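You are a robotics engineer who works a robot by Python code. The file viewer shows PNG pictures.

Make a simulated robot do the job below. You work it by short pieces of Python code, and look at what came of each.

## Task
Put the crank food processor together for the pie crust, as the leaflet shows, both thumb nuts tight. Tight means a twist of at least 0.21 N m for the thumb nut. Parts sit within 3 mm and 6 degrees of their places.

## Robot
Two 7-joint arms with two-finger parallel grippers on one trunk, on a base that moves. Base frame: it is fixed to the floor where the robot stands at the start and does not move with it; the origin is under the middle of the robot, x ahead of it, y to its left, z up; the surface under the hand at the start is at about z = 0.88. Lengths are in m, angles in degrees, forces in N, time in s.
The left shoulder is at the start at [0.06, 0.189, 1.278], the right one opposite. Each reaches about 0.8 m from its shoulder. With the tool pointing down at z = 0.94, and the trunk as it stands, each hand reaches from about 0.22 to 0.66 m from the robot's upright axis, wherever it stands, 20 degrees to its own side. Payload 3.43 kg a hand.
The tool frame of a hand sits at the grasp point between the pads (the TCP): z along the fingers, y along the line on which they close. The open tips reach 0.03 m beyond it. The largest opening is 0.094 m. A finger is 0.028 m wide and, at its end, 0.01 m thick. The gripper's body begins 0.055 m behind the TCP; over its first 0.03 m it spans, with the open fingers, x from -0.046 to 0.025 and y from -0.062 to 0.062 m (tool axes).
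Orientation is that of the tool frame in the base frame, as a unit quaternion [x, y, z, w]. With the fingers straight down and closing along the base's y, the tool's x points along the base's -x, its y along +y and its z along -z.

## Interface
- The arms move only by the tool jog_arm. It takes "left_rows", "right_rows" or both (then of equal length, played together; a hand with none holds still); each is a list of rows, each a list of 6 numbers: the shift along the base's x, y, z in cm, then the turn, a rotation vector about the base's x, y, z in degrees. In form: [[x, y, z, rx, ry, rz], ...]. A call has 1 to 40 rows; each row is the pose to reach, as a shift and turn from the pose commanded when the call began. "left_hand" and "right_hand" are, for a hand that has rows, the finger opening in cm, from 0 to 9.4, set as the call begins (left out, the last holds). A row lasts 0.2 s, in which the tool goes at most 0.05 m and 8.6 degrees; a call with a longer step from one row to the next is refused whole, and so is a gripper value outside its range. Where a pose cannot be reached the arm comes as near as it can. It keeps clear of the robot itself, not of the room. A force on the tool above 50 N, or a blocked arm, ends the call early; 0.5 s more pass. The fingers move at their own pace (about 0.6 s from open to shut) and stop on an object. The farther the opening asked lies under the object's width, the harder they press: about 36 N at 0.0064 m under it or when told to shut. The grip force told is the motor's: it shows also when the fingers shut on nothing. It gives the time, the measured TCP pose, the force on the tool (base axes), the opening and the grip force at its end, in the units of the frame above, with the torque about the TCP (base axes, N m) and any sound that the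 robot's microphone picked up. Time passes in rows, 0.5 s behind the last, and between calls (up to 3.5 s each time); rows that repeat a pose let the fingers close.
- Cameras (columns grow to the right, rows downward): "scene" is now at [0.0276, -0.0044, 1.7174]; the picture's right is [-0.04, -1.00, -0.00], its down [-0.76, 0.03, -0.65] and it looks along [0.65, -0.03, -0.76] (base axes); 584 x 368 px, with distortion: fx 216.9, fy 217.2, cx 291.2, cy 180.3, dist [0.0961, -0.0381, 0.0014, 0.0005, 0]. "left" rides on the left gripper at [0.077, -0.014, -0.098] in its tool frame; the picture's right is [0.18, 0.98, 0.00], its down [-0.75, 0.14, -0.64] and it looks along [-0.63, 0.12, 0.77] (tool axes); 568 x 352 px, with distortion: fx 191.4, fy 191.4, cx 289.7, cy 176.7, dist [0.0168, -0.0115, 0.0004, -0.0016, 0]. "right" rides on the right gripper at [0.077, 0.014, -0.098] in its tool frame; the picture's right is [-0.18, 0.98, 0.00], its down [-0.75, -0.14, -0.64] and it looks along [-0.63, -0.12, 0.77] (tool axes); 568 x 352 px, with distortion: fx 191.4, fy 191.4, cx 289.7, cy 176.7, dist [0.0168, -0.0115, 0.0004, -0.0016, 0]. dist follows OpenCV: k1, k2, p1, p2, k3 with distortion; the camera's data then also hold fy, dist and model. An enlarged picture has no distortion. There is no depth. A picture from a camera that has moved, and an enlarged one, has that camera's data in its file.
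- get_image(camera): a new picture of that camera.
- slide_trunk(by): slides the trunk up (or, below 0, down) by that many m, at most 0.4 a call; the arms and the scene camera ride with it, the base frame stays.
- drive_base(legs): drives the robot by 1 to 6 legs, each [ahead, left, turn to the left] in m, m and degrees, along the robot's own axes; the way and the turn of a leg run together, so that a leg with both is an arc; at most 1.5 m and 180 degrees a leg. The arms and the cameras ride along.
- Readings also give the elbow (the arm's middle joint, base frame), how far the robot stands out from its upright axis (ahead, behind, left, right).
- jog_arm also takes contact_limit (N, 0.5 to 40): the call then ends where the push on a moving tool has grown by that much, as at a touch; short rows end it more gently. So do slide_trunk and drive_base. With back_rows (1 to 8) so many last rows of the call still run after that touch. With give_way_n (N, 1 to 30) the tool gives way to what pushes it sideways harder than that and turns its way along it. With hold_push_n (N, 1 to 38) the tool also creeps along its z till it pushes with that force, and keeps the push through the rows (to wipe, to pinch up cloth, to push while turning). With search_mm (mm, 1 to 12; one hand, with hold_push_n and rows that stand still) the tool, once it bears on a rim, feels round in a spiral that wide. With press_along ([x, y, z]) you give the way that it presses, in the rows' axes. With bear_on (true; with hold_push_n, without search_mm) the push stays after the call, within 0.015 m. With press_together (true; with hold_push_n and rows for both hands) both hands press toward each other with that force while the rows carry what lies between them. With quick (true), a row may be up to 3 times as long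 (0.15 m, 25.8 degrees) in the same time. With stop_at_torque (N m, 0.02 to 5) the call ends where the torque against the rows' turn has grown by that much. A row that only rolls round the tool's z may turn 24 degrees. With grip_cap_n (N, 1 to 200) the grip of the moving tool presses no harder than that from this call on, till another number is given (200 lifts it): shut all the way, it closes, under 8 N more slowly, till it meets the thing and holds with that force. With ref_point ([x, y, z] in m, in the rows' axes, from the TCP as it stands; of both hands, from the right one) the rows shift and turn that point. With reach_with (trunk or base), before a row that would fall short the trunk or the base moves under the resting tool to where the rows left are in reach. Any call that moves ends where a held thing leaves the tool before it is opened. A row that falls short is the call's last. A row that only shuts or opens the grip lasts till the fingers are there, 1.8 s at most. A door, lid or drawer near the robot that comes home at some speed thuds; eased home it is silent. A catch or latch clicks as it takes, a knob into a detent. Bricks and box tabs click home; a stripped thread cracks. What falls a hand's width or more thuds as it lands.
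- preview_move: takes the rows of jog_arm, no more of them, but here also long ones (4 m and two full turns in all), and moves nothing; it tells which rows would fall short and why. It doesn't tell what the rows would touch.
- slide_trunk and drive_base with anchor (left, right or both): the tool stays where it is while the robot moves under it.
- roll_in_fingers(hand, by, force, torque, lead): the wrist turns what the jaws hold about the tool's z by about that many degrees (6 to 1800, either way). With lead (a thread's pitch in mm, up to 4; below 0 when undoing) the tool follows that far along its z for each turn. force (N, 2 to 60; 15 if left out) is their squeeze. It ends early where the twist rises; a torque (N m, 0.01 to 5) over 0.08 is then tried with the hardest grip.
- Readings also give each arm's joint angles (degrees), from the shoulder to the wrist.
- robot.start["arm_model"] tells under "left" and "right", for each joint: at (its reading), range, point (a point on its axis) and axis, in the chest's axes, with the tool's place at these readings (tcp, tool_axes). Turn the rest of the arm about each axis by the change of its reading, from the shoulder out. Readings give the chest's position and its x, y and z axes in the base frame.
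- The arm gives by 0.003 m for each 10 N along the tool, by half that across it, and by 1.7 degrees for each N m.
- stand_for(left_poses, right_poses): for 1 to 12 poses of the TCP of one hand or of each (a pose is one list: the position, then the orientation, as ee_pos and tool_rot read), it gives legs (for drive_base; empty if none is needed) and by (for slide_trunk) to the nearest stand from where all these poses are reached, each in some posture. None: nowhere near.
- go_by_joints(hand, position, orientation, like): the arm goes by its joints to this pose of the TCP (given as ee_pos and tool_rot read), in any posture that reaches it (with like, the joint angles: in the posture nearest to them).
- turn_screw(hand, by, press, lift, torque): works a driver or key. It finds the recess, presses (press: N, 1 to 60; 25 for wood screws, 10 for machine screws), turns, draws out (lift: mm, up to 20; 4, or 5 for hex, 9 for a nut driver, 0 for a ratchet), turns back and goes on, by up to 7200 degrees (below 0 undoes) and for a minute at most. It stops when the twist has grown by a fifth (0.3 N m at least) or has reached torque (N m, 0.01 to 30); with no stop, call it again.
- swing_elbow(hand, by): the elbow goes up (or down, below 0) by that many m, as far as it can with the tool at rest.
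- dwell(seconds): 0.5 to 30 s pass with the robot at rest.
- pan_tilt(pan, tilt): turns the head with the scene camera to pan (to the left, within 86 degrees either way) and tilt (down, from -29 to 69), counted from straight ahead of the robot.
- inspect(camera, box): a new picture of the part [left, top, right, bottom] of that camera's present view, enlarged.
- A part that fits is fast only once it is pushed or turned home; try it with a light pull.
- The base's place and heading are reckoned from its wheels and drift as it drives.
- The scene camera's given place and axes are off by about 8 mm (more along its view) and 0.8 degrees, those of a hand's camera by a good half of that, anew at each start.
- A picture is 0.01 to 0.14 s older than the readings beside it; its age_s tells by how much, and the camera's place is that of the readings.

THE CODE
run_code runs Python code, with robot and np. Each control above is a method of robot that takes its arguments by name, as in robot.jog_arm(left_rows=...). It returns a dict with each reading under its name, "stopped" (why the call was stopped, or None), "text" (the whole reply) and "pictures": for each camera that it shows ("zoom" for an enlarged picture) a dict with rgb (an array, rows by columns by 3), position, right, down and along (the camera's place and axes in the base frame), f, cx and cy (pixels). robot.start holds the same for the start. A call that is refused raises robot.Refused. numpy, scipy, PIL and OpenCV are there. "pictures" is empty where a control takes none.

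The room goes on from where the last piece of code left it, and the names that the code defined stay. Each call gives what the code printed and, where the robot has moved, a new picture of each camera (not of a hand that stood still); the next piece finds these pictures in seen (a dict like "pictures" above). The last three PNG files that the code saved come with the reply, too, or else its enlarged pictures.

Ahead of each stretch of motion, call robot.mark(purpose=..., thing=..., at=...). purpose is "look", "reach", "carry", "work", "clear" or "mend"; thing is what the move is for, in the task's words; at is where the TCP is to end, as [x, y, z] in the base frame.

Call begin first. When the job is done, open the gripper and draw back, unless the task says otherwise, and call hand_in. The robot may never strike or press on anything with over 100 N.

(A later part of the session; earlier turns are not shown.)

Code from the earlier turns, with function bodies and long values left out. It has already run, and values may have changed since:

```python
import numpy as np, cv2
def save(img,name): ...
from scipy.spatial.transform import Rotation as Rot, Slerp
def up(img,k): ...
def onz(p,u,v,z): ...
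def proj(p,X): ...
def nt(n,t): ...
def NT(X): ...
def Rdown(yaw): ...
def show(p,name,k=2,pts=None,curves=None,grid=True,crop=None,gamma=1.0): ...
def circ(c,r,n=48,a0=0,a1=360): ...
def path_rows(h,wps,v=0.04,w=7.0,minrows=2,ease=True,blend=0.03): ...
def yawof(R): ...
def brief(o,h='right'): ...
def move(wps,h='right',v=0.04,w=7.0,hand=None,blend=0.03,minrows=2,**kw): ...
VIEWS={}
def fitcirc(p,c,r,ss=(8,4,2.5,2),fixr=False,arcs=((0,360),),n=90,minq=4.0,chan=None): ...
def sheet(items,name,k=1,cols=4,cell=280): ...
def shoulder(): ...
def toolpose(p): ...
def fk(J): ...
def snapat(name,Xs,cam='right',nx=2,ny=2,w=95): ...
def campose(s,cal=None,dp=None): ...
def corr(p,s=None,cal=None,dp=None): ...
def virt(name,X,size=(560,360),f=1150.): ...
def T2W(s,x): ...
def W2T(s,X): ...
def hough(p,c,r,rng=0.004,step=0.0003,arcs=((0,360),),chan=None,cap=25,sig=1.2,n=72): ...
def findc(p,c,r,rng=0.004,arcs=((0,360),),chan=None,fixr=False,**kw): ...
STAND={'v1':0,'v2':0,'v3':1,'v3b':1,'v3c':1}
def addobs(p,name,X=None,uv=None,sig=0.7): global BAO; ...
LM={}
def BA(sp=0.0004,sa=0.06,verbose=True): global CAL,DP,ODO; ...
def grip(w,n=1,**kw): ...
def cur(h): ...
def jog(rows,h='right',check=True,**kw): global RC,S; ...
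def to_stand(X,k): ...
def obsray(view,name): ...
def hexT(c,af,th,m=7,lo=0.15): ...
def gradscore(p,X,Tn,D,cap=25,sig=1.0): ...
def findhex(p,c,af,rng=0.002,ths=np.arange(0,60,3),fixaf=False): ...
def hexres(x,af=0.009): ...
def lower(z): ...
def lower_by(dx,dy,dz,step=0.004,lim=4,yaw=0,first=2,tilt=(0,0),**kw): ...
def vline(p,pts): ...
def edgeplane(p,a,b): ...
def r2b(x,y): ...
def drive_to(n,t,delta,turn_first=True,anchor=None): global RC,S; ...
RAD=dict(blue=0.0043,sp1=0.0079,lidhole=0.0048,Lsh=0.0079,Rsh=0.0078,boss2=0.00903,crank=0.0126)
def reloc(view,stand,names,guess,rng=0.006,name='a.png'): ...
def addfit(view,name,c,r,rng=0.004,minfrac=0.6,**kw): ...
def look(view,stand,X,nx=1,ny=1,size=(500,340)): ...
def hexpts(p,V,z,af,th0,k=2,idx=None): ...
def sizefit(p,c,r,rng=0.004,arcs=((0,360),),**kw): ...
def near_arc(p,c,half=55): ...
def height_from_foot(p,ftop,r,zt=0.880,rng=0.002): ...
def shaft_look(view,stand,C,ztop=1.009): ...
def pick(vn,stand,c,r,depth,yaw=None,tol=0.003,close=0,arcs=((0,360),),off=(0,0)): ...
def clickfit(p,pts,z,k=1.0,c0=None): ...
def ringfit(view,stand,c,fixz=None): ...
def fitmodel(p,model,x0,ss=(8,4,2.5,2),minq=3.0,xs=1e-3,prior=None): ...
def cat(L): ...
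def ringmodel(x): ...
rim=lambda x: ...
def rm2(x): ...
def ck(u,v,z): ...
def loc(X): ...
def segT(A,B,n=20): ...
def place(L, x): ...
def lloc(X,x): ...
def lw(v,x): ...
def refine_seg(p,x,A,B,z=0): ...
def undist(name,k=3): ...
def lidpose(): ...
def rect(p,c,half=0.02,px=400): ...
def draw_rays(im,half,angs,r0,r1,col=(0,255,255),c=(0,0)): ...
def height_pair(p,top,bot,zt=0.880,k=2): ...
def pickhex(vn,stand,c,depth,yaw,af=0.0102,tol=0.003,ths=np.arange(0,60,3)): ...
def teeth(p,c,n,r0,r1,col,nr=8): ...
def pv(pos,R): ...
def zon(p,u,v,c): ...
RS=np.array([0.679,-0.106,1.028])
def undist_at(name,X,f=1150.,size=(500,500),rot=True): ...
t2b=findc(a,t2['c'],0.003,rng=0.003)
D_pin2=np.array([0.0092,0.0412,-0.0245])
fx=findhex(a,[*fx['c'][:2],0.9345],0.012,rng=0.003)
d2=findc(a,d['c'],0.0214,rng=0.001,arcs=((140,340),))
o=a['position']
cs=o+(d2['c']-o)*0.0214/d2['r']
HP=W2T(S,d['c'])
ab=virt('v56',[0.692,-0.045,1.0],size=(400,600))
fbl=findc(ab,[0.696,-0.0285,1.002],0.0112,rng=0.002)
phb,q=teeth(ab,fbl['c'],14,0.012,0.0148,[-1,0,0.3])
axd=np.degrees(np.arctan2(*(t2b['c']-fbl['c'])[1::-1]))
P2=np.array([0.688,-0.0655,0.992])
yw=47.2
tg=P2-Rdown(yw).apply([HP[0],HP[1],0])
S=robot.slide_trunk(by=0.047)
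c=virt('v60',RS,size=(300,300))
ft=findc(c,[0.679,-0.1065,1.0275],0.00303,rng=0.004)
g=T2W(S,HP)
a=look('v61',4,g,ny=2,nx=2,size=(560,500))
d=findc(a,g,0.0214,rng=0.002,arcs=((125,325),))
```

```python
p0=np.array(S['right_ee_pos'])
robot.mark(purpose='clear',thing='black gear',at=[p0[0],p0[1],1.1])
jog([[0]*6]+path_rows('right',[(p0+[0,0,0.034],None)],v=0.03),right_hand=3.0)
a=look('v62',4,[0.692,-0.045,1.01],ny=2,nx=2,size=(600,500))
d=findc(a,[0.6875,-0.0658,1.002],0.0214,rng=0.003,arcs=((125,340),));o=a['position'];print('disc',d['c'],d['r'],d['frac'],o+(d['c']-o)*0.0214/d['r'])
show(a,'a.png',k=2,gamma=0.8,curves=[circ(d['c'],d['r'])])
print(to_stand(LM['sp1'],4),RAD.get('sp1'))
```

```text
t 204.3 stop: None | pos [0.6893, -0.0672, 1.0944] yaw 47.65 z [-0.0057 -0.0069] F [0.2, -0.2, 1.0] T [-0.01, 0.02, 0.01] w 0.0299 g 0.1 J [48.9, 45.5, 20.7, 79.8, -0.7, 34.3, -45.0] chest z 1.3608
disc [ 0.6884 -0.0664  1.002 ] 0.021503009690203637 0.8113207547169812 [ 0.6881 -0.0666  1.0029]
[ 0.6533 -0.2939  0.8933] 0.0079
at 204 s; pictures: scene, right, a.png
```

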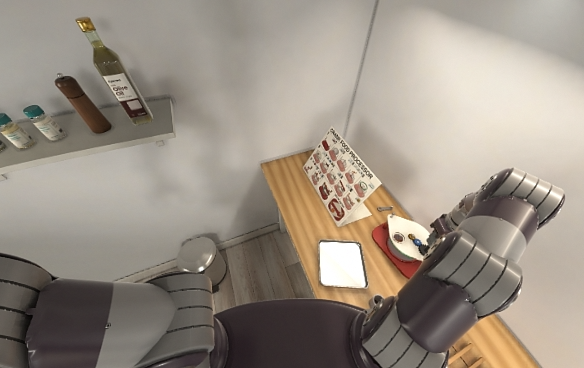

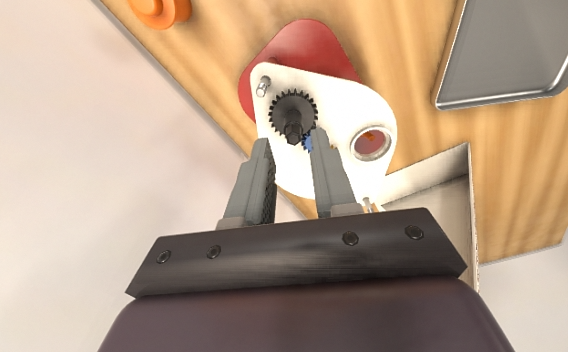

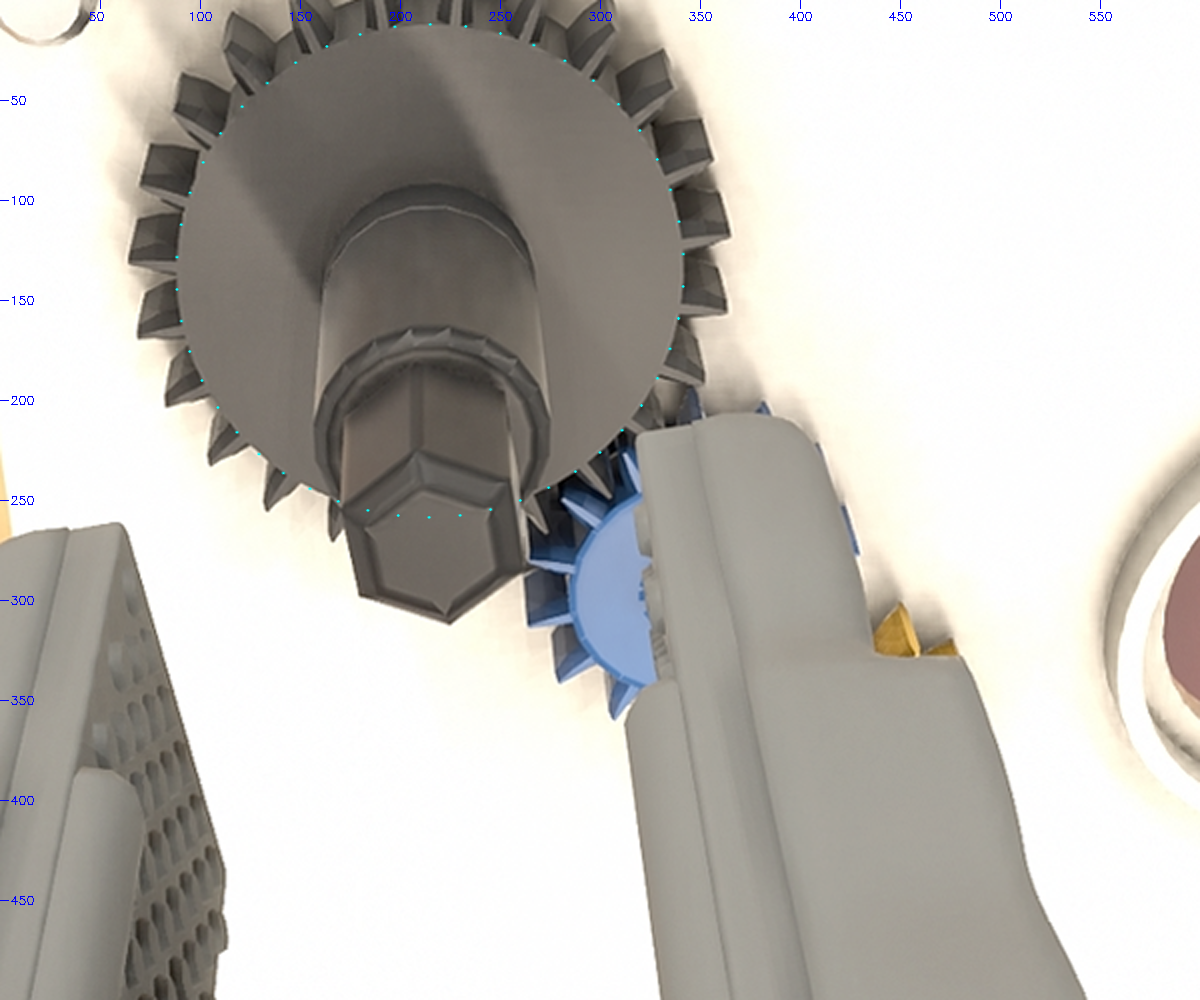

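```python
SP=to_stand(LM['sp1'],4)
robot.mark(purpose='reach',thing='steel spacer',at=[SP[0],SP[1],0.915])
move([([0.668,-0.18,1.09],Rdown(62)),([SP[0],SP[1],1.02],Rdown(77.3)),([SP[0],SP[1],0.957],None)],v=0.036,blend=0.025)
a=look('v63',4,SP);fs=sizefit(a,SP,0.0079,rng=0.005);print(fs['c'],fs['r'],fs['frac'],fs['cs'])
fi=findc(a,fs['c'],0.005,rng=0.001);print('inner',fi['c'],fi['r'],fi['frac'])
show(a,'a.png',k=3,curves=[circ(fs['c'],fs['r']),circ(fi['c'],fi['r']),circ([*fs['c'][:2],0.88],fs['r'])],crop=(120,40,380,280))
```

```text
t 207.6 stop: None | pos [0.6516, -0.2909, 0.9577] yaw 77.41 z [ 0.0028 -0.0003] F [-0.9, 1.3, 0.1] T [-0.01, -0.01, 0.01] w 0.0299 g 0.1 J [77.7, 68.2, 21.0, 63.2, 0.0, 27.4, -104.0] chest z 1.3605
[ 0.6529 -0.2927  0.8933] 0.007630736095627544 0.8222222222222222 [ 0.654  -0.2902  0.8876]
inner [ 0.6529 -0.2928  0.8933] 0.004814549551539015 0.6777777777777778
at 208 s; pictures: scene, right, a.png
```

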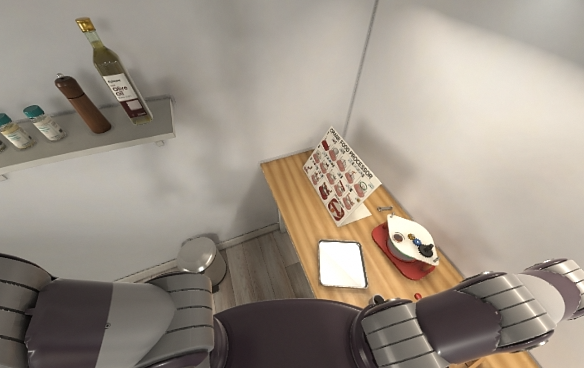

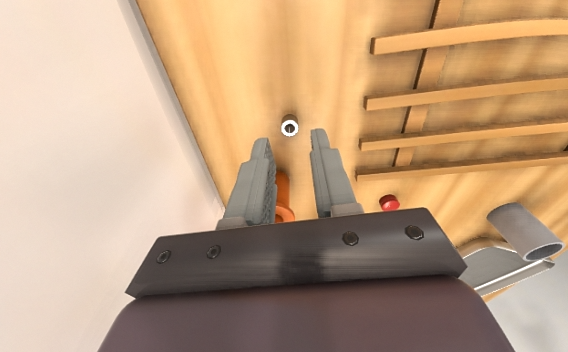

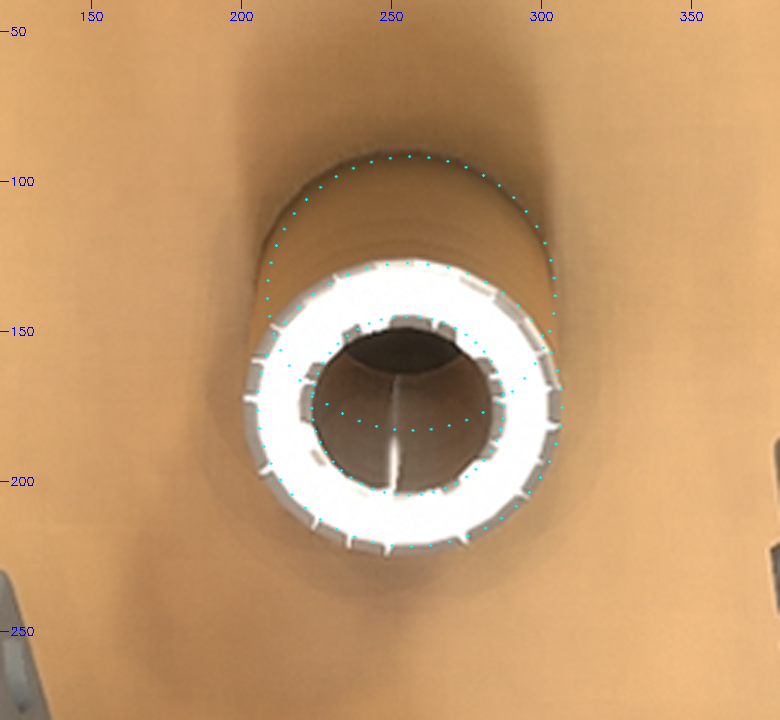

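```python
off=Rdown(77.3).apply([0.003,0,0])[:2]
a,fs=pick('v64',4,[0.6528,-0.2927,0.8935],0.0079,0.008,yaw=77.3,off=off)
fi=findc(a,fs['c'],0.0045,rng=0.001);print('inner',fi['c'],fi['r'],fi['frac'],W2T(S,fi['c']))
show(a,'a.png',k=3,curves=[circ(fs['c'],fs['r']),circ(fi['c'],fi['r']),circ([*fs['c'][:2],0.88],fs['r'])],crop=(120,20,380,280))
```

```text
t 208.9 stop: None | pos [0.6519, -0.2952, 0.9165] yaw 77.41 z [ 0.0028 -0.0003] F [0.3, 0.2, 0.4] T [-0.02, 0.0, 0.0] w 0.0299 g 0.0 J [78.2, 77.1, 19.1, 56.0, 0.0, 27.7, -104.6] chest z 1.3605
before [ 0.6534 -0.2928  0.8935] 0.00799 0.86 [ 0.0003 -0.0008  0.023 ]
t 209.4 stop: None | pos [0.6516, -0.2954, 0.9164] yaw 77.41 z [0.0016 0.0013] F [-0.7, -0.2, -0.1] T [-0.05, 0.01, 0.0] w 0.0147 g 36.0 J [78.2, 77.1, 19.1, 56.1, 0.0, 27.7, -104.6] chest z 1.3605
held [ 0.652  -0.292   0.8935] 0.00762 0.5 [-0.0034  0.0004  0.0229]
inner [ 0.6525 -0.292   0.8935] 0.004552738236347454 0.7333333333333333 [-0.0034 -0.0001  0.0229]
at 209 s; pictures: scene, right, a.png
```

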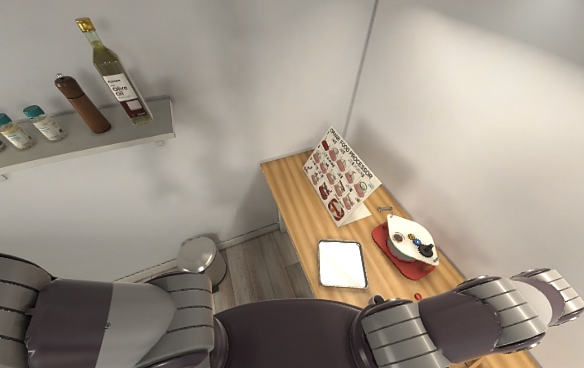

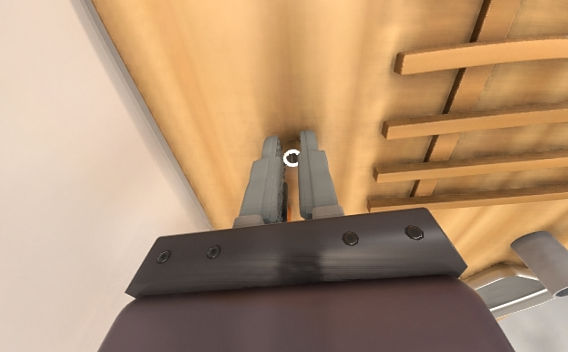

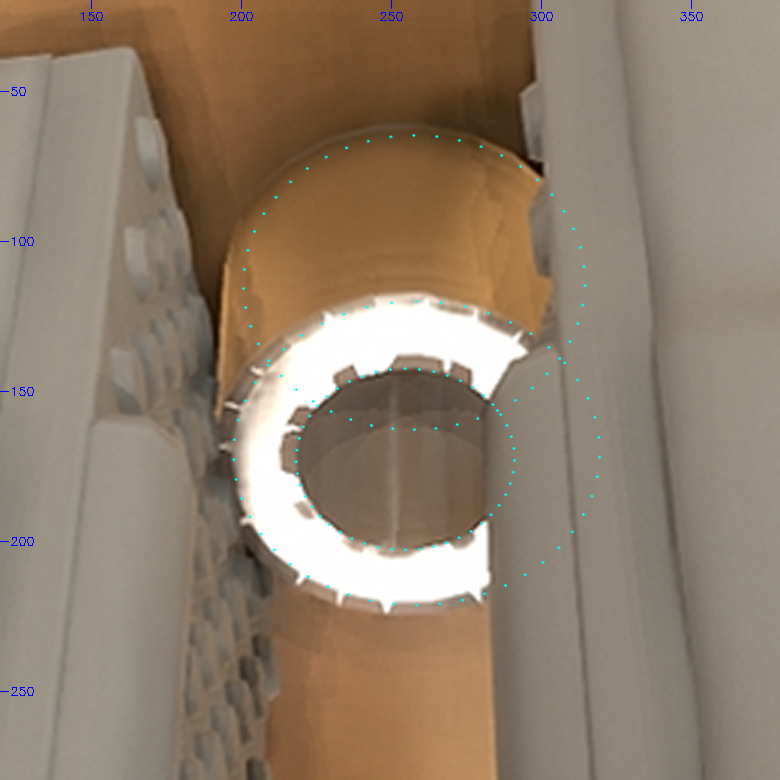

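```python
HP=W2T(S,fi['c']);RS=np.array([0.6788,-0.1063,1.0275]);yw=77.3
tg=RS-Rdown(yw).apply([HP[0],HP[1],0])
robot.mark(purpose='carry',thing='steel spacer',at=[tg[0],tg[1],1.028])
p0=np.array(S['right_ee_pos'])
move([([p0[0],p0[1]+0.005,1.03],None),([0.665,-0.2,1.10],None),([tg[0],tg[1],1.10],Rdown(yw)),([tg[0],tg[1],1.088],None)],v=0.036,blend=0.022)
def stud_look(v,stand,ST,rin=0.00455,arcs=((0,360),),ny=2,size=(360,460)):
    g=T2W(S,HP);a=look(v,stand,(g+ST)/2,ny=ny,size=size)
    ft=findc(a,ST,0.00303,rng=0.005);print('tip',ft['c'],round(ft['r'],5),round(ft['frac'],2))
    fi=findc(a,g,rin,rng=0.0015,arcs=arcs);print('bore',fi['c'],round(fi['r'],5),round(fi['frac'],2),W2T(S,fi['c']))
    print('delta',ft['c']-fi['c'])
    show(a,'a.png',k=2,curves=[circ(ft['c'],ft['r'],24),circ(fi['c'],fi['r'],24)]);return a,ft,fi
a,ft,fi=stud_look('v65',4,RS)
```

```text
t 212.2 stop: None | pos [0.6796, -0.1108, 1.0862] yaw 77.41 z [0.0016 0.0013] F [0.0, 0.5, 0.6] T [0.01, 0.01, -0.01] w 0.0147 g 35.8 J [54.5, 44.1, 23.7, 80.5, 0.0, 31.7, -80.9] chest z 1.3605
tip [ 0.6793 -0.1068  1.0275] 0.00304 0.98
bore [ 0.6805 -0.1074  1.0633] 0.00456 0.63 [-0.0035 -0.0001  0.0229]
delta [-0.0012  0.0006 -0.0358]
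at 212 s; pictures: scene, right, a.png
```

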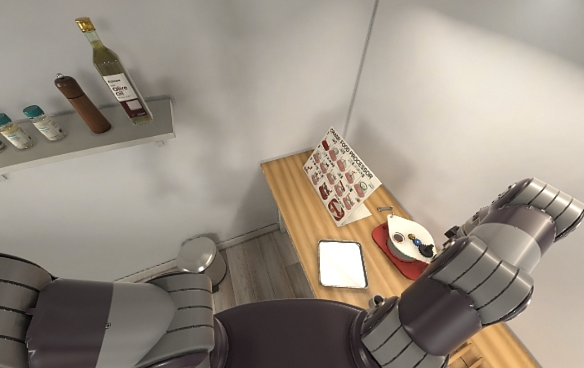

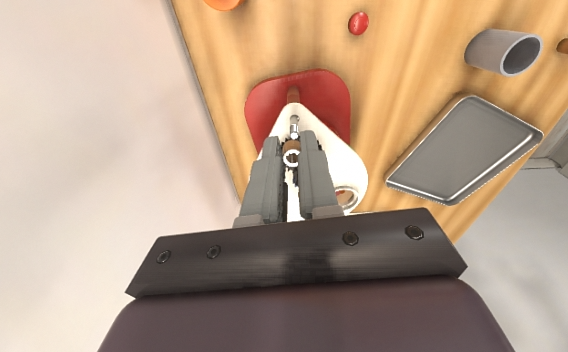

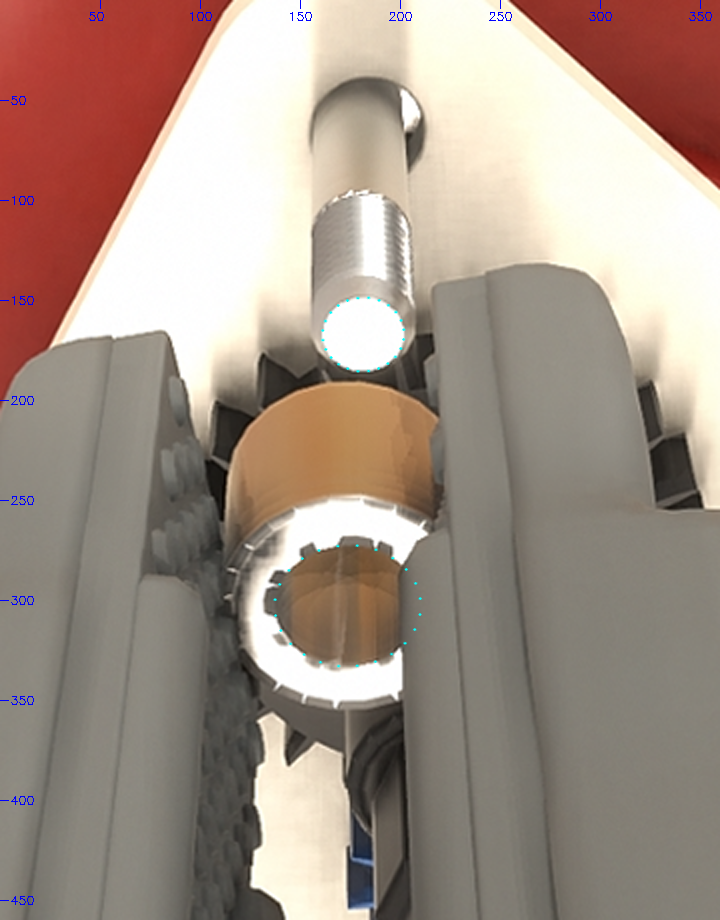

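```python
lower_by(-0.0012,0.0006,0.060,step=0.005,lim=6)
g=T2W(S,HP);print('top',g)
a=look('v66',4,g,ny=2,size=(400,460));show(a,'a.png',k=2)
```

```text
t 215.0 stop: None | pos [0.679, -0.1107, 1.0289] yaw 77.41 z [ 0.0028 -0.0003] F [1.1, 1.0, 0.5] T [0.06, 0.0, 0.02] w 0.0147 g 36.1 J [54.6, 52.1, 25.2, 75.8, 0.0, 26.7, -81.0] chest z 1.3601
sank 0.0573
top [ 0.6799 -0.1074  1.006 ]
at 215 s; pictures: scene, right, a.png
```

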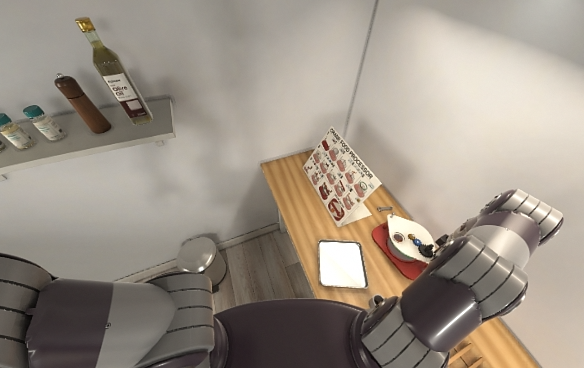

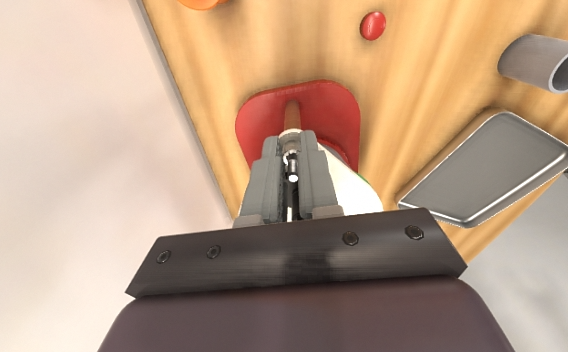

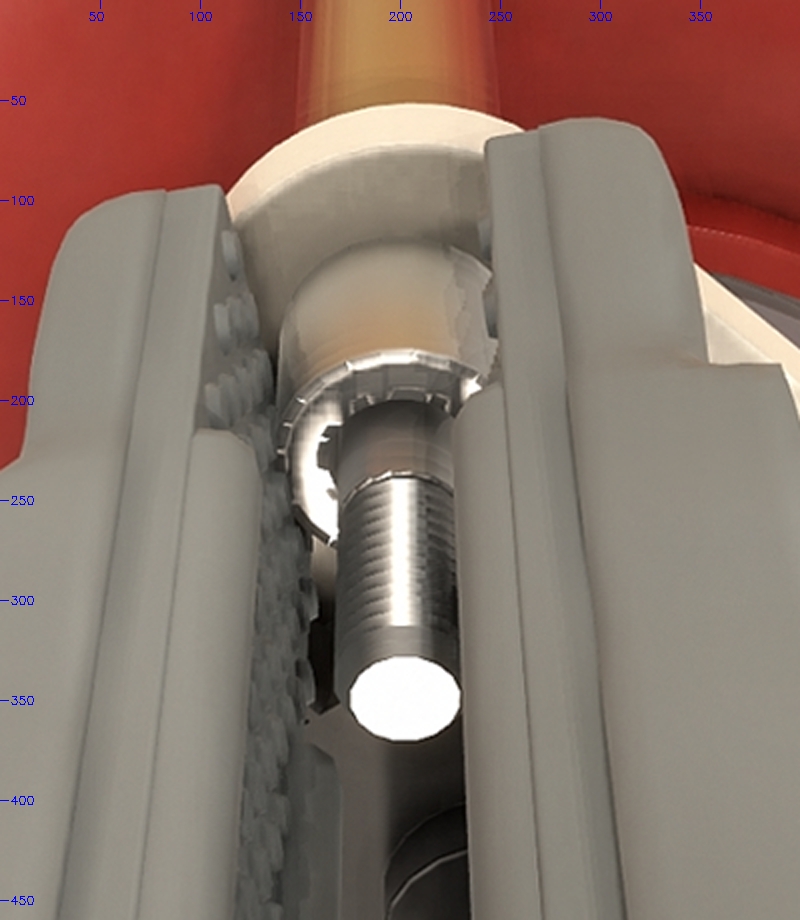

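```python
def Rt(yaw,tau): return Rdown(yaw)*Rot.from_euler('y',-tau,degrees=True)
print({k:(NT(v).round(3)) for k,v in LM.items() if k in('hook','sp2','crank','nut1','Lsh')})
p0=np.array(S['right_ee_pos'])
H1=np.r_[nt(0.745,0.205)[:2],1.11]
robot.mark(purpose='clear',thing='steel spacer',at=[p0[0],p0[1],1.09])
jog([[0]*6]+path_rows('right',[(p0+[0,0,0.062],None)],v=0.035),right_hand=3.0)
a=look('v67',4,[0.679,-0.1065,1.01],ny=2,size=(400,460));show(a,'a.png',k=2)
print(H1,pv(H1,Rt(-19.4,12)))
```

```text
{'Lsh': array([0.651, 0.328, 0.985]), 'crank': array([0.707, 0.426, 0.886]), 'hook': array([0.754, 0.553, 0.912]), 'sp2': array([0.778, 0.639, 0.892]), 'nut1': array([ 0.278, -0.088,  0.89 ])}
t 216.9 stop: None | pos [0.6779, -0.1098, 1.0891] yaw 77.41 z [0.0031 0.0025] F [0.4, -0.3, -0.3] T [-0.02, -0.01, 0.0] w 0.0298 g 0.1 J [54.5, 43.1, 24.0, 81.0, 0.1, 31.7, -81.0] chest z 1.3601
[ 0.7706 -0.054   1.11  ] every row is in reach
at 217 s; pictures: scene, right, a.png
```

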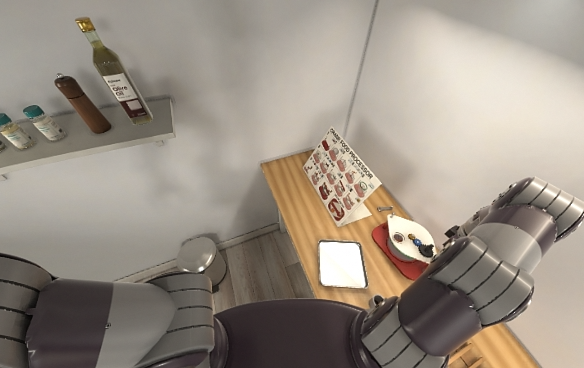

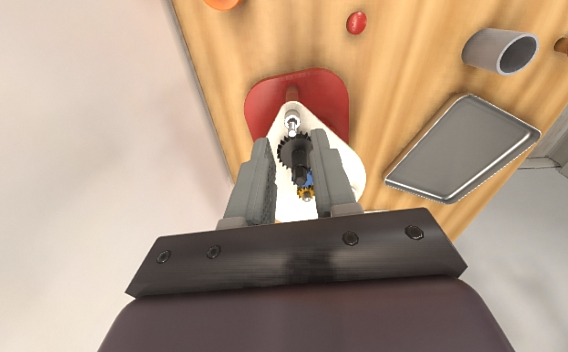

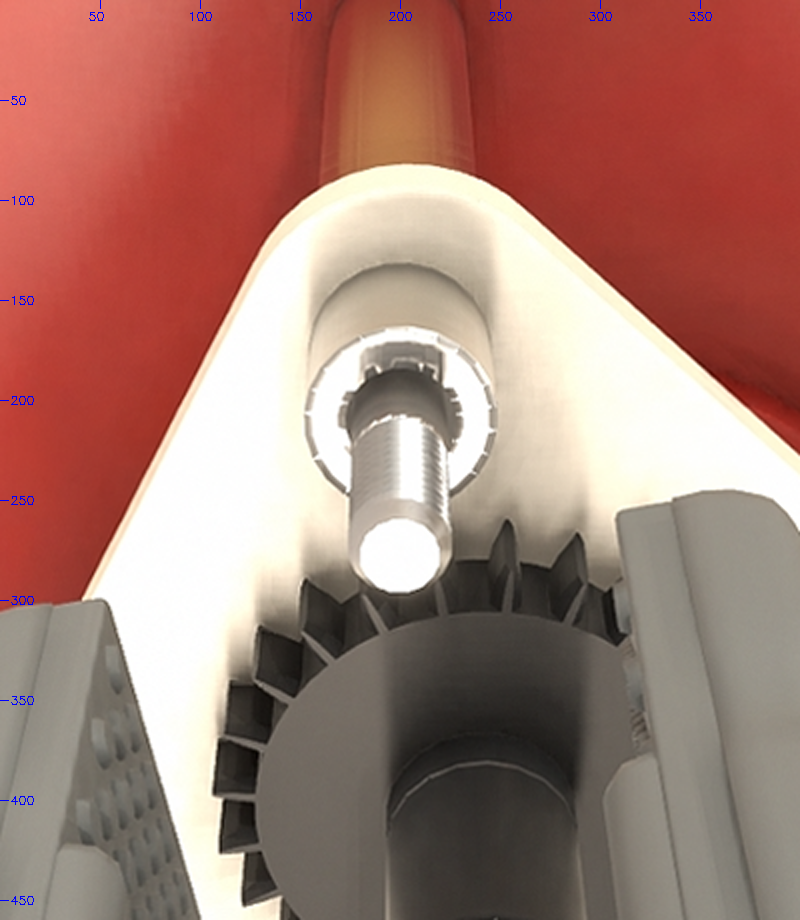

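```python
SP2=to_stand(LM['sp2'],4)
robot.mark(purpose='reach',thing='steel spacer',at=[SP2[0],SP2[1],0.916])
move([([0.70,-0.098,1.108],Rt(55,3)),(H1,Rt(-19.4,12))],v=0.035,w=8,blend=0.02)
print(S['right_elbow'])
drive_to(0.05,0.425,70)
print(NT(np.array(S['right_ee_pos'])))
```

```text
t 220.3 stop: None | pos [0.7705, -0.0554, 1.1094] yaw -19.59 z [ 0.1927 -0.0655] F [0.1, 0.1, -0.9] T [0.0, 0.02, 0.03] w 0.0298 g 0.0 J [46.2, 51.0, 18.3, 67.4, -8.7, 32.8, 31.2] chest z 1.3622
[0.5211, -0.0594, 1.4821]
[[0.3927352981429731, 0.14168037520260177, 0]]
t 223.0 stop: None | pos [0.8977, 0.3299, 1.1112] yaw -19.13 z [ 0.1955 -0.0611] F [0.1, 0.4, 0.4] T [0.04, 0.03, 0.02] w 0.0298 g 0.0 J [46.2, 50.9, 18.4, 67.5, -8.6, 32.7, 31.1] chest z 1.3601
[0.1815, 0.3709, 51.6] [ 0.048  0.41  51.6  ] [0.464, 0.261, 0.429, 0.623] shoulder [0.2435 0.4018 1.3599]
[0.737  0.6091 1.1112]
at 223 s; pictures: scene, right, left
```

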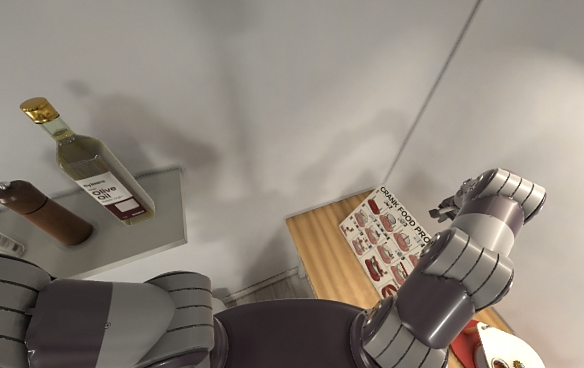

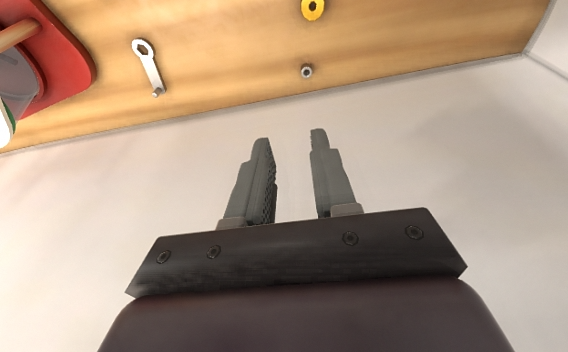

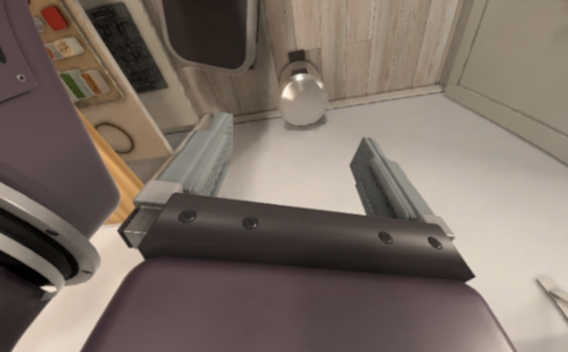

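```python
u0=corr(robot.get_image(camera='right')['pictures']['right'])
SP2=onz(u0,306.5,72,0.8935);N2=onz(u0,313,7,0.89);CR=onz(u0,143,49,0.886)
snapat('v68',[SP2,N2,CR,onz(u0,156,88,0.89)],nx=1,ny=1);STAND['v68']=5
a=virt('v68',SP2,size=(300,300));fs=findc(a,SP2,0.0079,rng=0.003);print('sp2',fs['c'],fs['r'],fs['frac'],NT(fs['c']),fs['c']-LM['sp2'])
b=virt('v68',N2,size=(300,300));fn=findc(b,N2,0.0044,rng=0.003);print('nut2',fn['c'],fn['r'],fn['frac'],NT(fn['c']))
c=virt('v68',CR,size=(300,300));fc=findc(c,CR,0.0126,rng=0.003,arcs=((10,270),));print('crank',fc['c'],fc['r'],fc['frac'],NT(fc['c']),fc['c']-LM['crank'])
sheet([(a,[circ(fs['c'],fs['r'])],'sp2',fs['c']),(b,[circ(fn['c'],fn['r'])],'nut',fn['c']),(c,[circ(fc['c'],fc['r'])],'crank',fc['c'])],'a.png',cols=3,cell=300)
u=undist('v68',2)
show(u,'b.png',k=1,curves=[np.array([np.r_[nt(n,t)[:2],0.88] for t in np.arange(0.2,1.0,0.02)]) for n in (0.81,0.83)])
print(NT(u['position']))
```

```text
sp2 [0.9385 0.343  0.8935] 0.00768009629742483 0.8333333333333334 [0.7712 0.635  0.8935] [-0.0075 -0.0015  0.0015]
nut2 [0.8763 0.3816 0.89  ] 0.004418335762043002 0.9666666666666667 [0.6997 0.6508 0.89  ]
crank [0.8032 0.1634 0.886 ] 0.012327209099425659 1.0 [0.7032 0.4208 0.886 ] [-0.0049 -0.0036 -0.0004]
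[0.642  0.6215 1.19  ]
at 223 s; pictures: a.png, b.png
```

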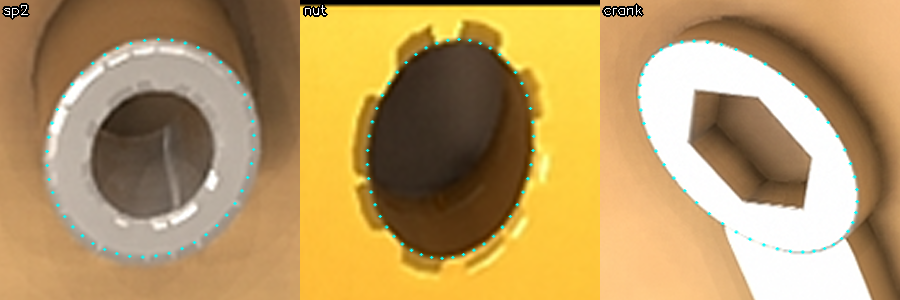

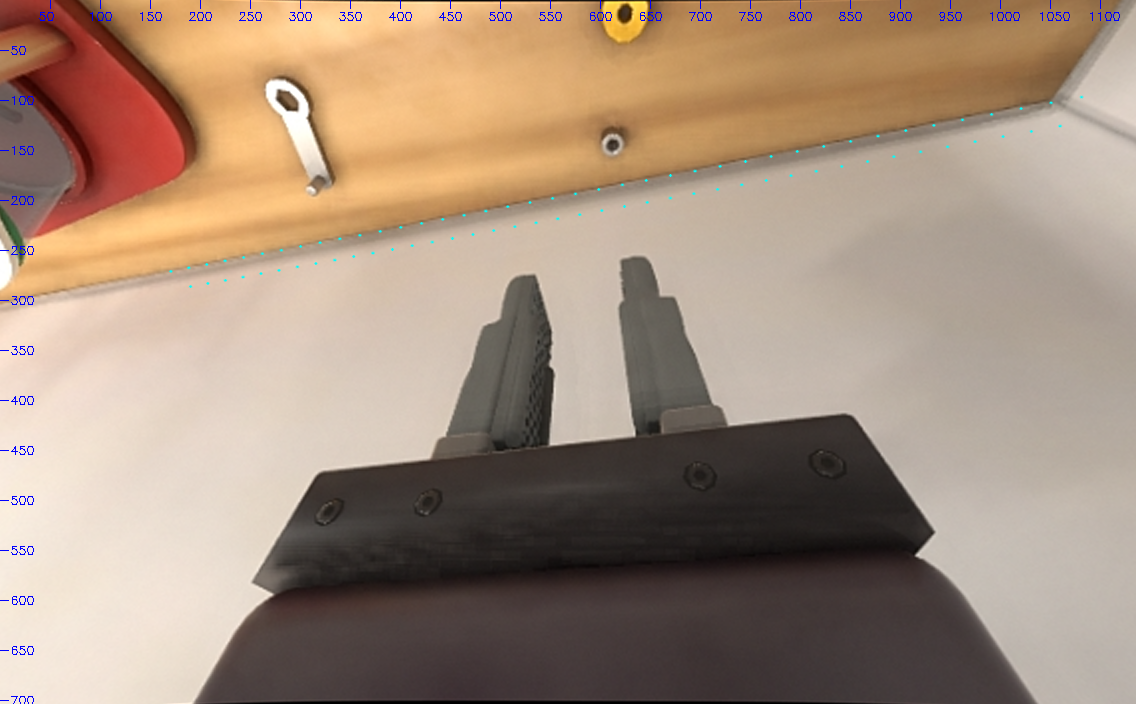

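```python
L=[v for v in VIEWS if STAND.get(v)==3]
for v in L:
    s=VIEWS[v]['S'];print(v,NT(np.array(s['right_ee_pos'])).round(3),round(yawof(Rot.from_quat(s['right_tool_rot'])),1),NT(np.array(s['right_elbow'])).round(3))
ims=[VIEWS[v]['full']['rgb'] for v in L[:4]]
while len(ims)<4: ims.append(np.zeros_like(ims[0]))
save(np.vstack([np.hstack(ims[:2]),np.hstack(ims[2:4])]),'a.png')
save(up(VIEWS['v60']['full']['rgb'][100:352,330:568],3),'b.png')
```

```text
v17 [0.649 0.221 1.092] -12.6 [0.489 0.295 1.508]
v18 [0.753 0.545 0.984] -16.1 [0.548 0.492 1.365]
v19 [0.754 0.544 0.934] -12.4 [0.551 0.491 1.312]
v20 [0.756 0.545 0.933] -12.4 [0.552 0.49  1.31 ]
v21 [0.664 0.218 1.106] -12.3 [0.489 0.298 1.508]
v22 [0.665 0.215 0.959] -12.4 [0.525 0.279 1.391]
at 223 s; pictures: a.png, b.png
```

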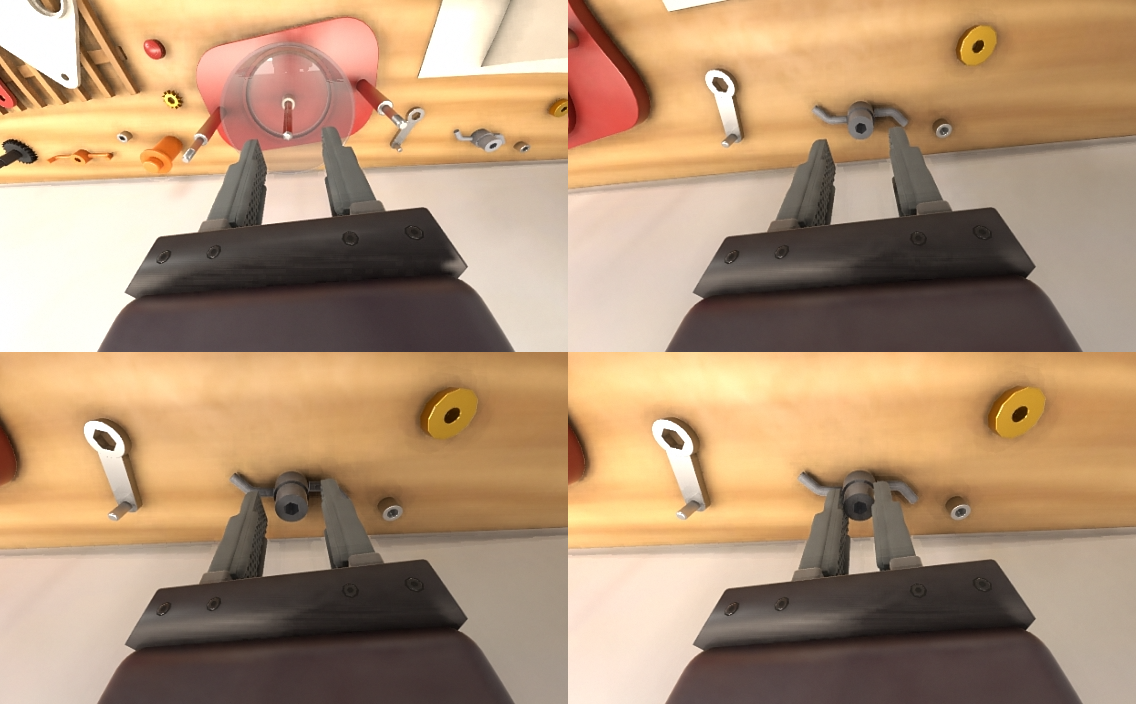

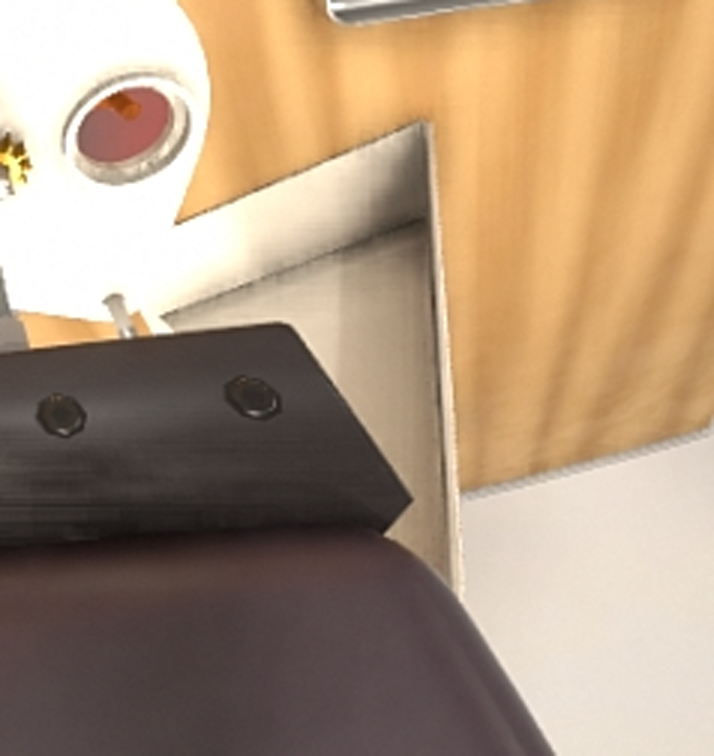

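```python
def fullp(v):
    V=VIEWS[v];q=corr({},V['S']);f=V['full'];q.update(f=f['f'],fy=f['fy'],cx=f['cx'],cy=f['cy'],dist=f['dist'],rgb=f['rgb']);return q
p17=fullp('v17');p60=fullp('v60')
for uv in ((484,65),(505,20),(418,78),(560,68),(443,2)): print('v17',uv,NT(onz(p17,*uv,0.883)))
for uv in ((330+165/3,100+318/3),(330+425/3,100+220/3),(330+425/3,100+122/3)): print('v60',uv,NT(onz(p60,*uv,0.883)))
show(p17,'a.png',k=6,crop=(400,0,568,130),gamma=2.0)
sc=robot.get_image(camera='scene')['pictures']['scene']
for v in VIEWS:
    if STAND.get(v)==4 and 'right_ee_pos' in VIEWS[v]['S'] and VIEWS[v]['full'].get('fy'):
        q=fullp(v);X=np.r_[nt(0.6,0.55)[:2],0.95];d=(X-q['position'])@q['along']
        if d>0.05:
            uv=proj(q,X)[0]
            if 0<uv[0]<568 and 0<uv[1]<352 and (uv[1]<205 or uv[0]>470): print(v,uv,NT(q['position']))
```

```text
v17 (484, 65) [0.6387 0.4902 0.883 ]
v17 (505, 20) [0.588  0.4906 0.883 ]
v17 (418, 78) [0.6503 0.4037 0.883 ]
v17 (560, 68) [0.6457 0.607  0.883 ]
v17 (443, 2) [0.5678 0.4051 0.883 ]
v60 (385.0, 206.0) [0.6346 0.5033 0.883 ]
v60 (471.66666666666663, 173.33333333333331) [0.4627 0.5016 0.883 ]
v60 (471.66666666666663, 140.66666666666666) [0.458  0.4172 0.883 ]
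v36 [483.1651 197.8674] [0.5483 0.2538 1.121 ]
v37 [488.3716 203.7837] [0.5475 0.2531 1.1091]
v38 [493.4242 206.2755] [0.5495 0.2504 1.105 ]
v39 [456.7257 185.1005] [0.5329 0.2305 1.1688]
at 223 s; pictures: a.png
```

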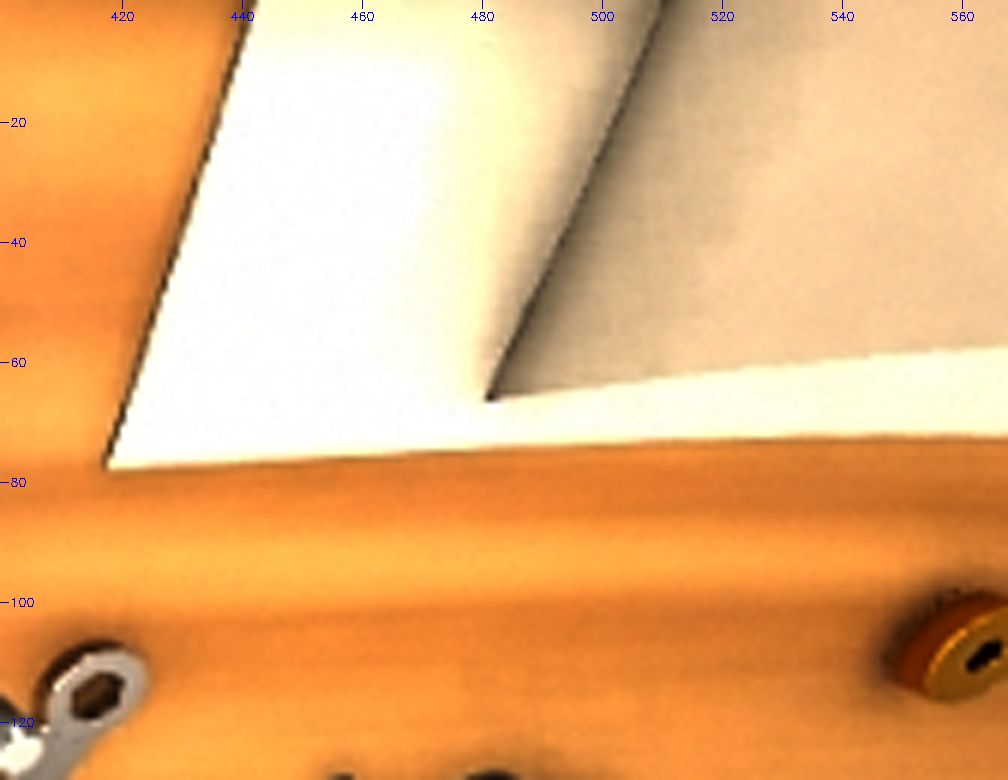

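```python
Rg=Rt(-19.4,12);HG=np.array([-0.003,0,0.0235]);tg=fs['c']-Rg.apply(HG);print(tg,NT(tg))
move([(tg+[-0.004,0.001,0.10],Rg),(tg+[0,0,0.04],None)],v=0.03,blend=0.02)
print(NT(np.array(S['right_elbow'])))
a=look('v69',5,fs['c']);fs=findc(a,fs['c'],0.0079,rng=0.004);print(fs['c'],fs['r'],fs['frac'])
fi=findc(a,fs['c'],0.00455,rng=0.001);print('inner',fi['c'],fi['r'],fi['frac'])
show(a,'a.png',k=3,curves=[circ(fs['c'],fs['r']),circ(fi['c'],fi['r']),circ([*fs['c'][:2],0.88],0.008)],crop=(120,40,380,280))
```

```text
[0.9312 0.3456 0.9159] [0.7634 0.635  0.9159]
t 225.1 stop: None | pos [0.9323, 0.3494, 0.9537] yaw -19.44 z [ 0.1937 -0.0716] F [0.5, 0.8, -0.1] T [0.02, -0.03, 0.0] w 0.0298 g 0.1 J [44.6, 86.3, 9.6, 38.8, -9.4, 35.2, 33.5] chest z 1.3605
[0.5255 0.5461 1.3209]
[0.939  0.3442 0.8935] 0.007938089740353827 0.9444444444444444
inner [0.939  0.3442 0.8935] 0.004543754732850103 0.9222222222222223
at 225 s; pictures: scene, right, a.png
```

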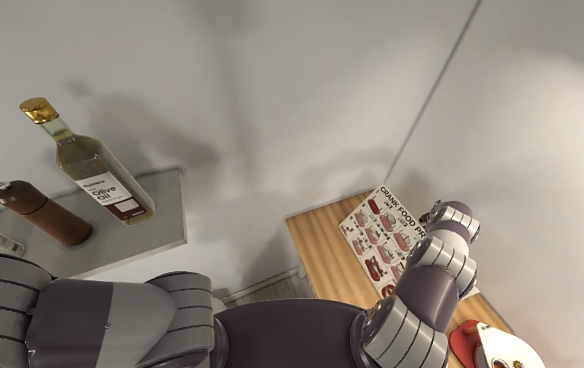

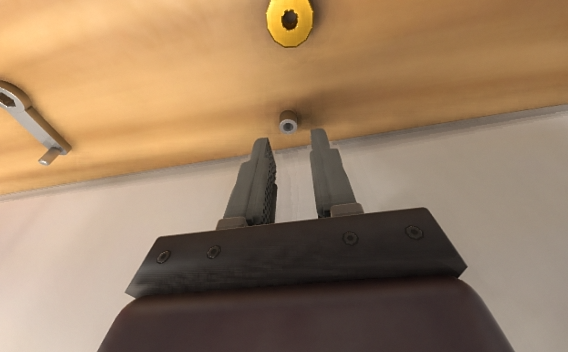

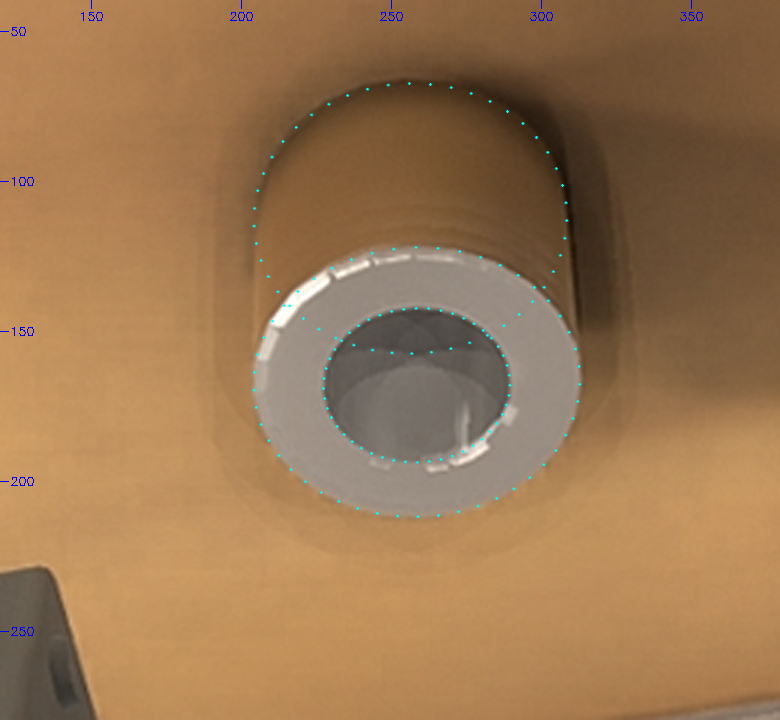

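```python
snapat('v69',[N2],nx=1,ny=2)
tg=fi['c']-Rg.apply(HG)
move([(tg+[0,0,0.018],Rg),(tg,None)],v=0.016,blend=0.008)
print(NT(np.array(S['right_elbow'])))
a=look('v70',5,fs['c']);fi=findc(a,fi['c'],0.00455,rng=0.003);e=W2T(S,fi['c']);print('inner',fi['c'],fi['r'],fi['frac'],e)
if abs(e[1])<0.003 and abs(e[0]-HG[0])<0.003 and abs(e[2]-HG[2])<0.0025:
    grip(0)
    a=look('v71',5,fs['c']);fi=findc(a,fi['c'],0.00455,rng=0.003);print('held',fi['c'],fi['r'],fi['frac'],W2T(S,fi['c']))
show(a,'a.png',k=3,curves=[circ(fi['c'],0.008),circ(fi['c'],fi['r']),circ([*fi['c'][:2],0.88],0.008)],crop=(120,10,380,280))
b=virt('v69',N2,size=(400,400));show(b,'b.png',k=2)
```

```text
t 226.3 stop: None | pos [0.9301, 0.3469, 0.916] yaw -19.43 z [ 0.1898 -0.0709] F [-0.7, 0.7, -0.7] T [0.0, -0.01, 0.02] w 0.0298 g 0.0 J [44.9, 97.3, 4.7, 30.3, -8.8, 37.5, 32.5] chest z 1.3605
[0.5199 0.5385 1.2772]
inner [0.9369 0.3445 0.8935] 0.004531356300741222 1.0 [-0.0025  0.0001  0.0235]
t 226.9 stop: None | pos [0.9319, 0.3466, 0.9169] yaw -19.43 z [ 0.1898 -0.0709] F [0.2, 0.2, 0.2] T [-0.01, -0.02, -0.01] w 0.0147 g 35.8 J [44.9, 97.8, 4.2, 29.8, -8.7, 38.0, 32.4] chest z 1.3605
held [0.9393 0.3438 0.8935] 0.0045761447496170575 0.8111111111111111 [-0.003  -0.0001  0.0245]
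at 227 s; pictures: scene, right, a.png, b.png
```

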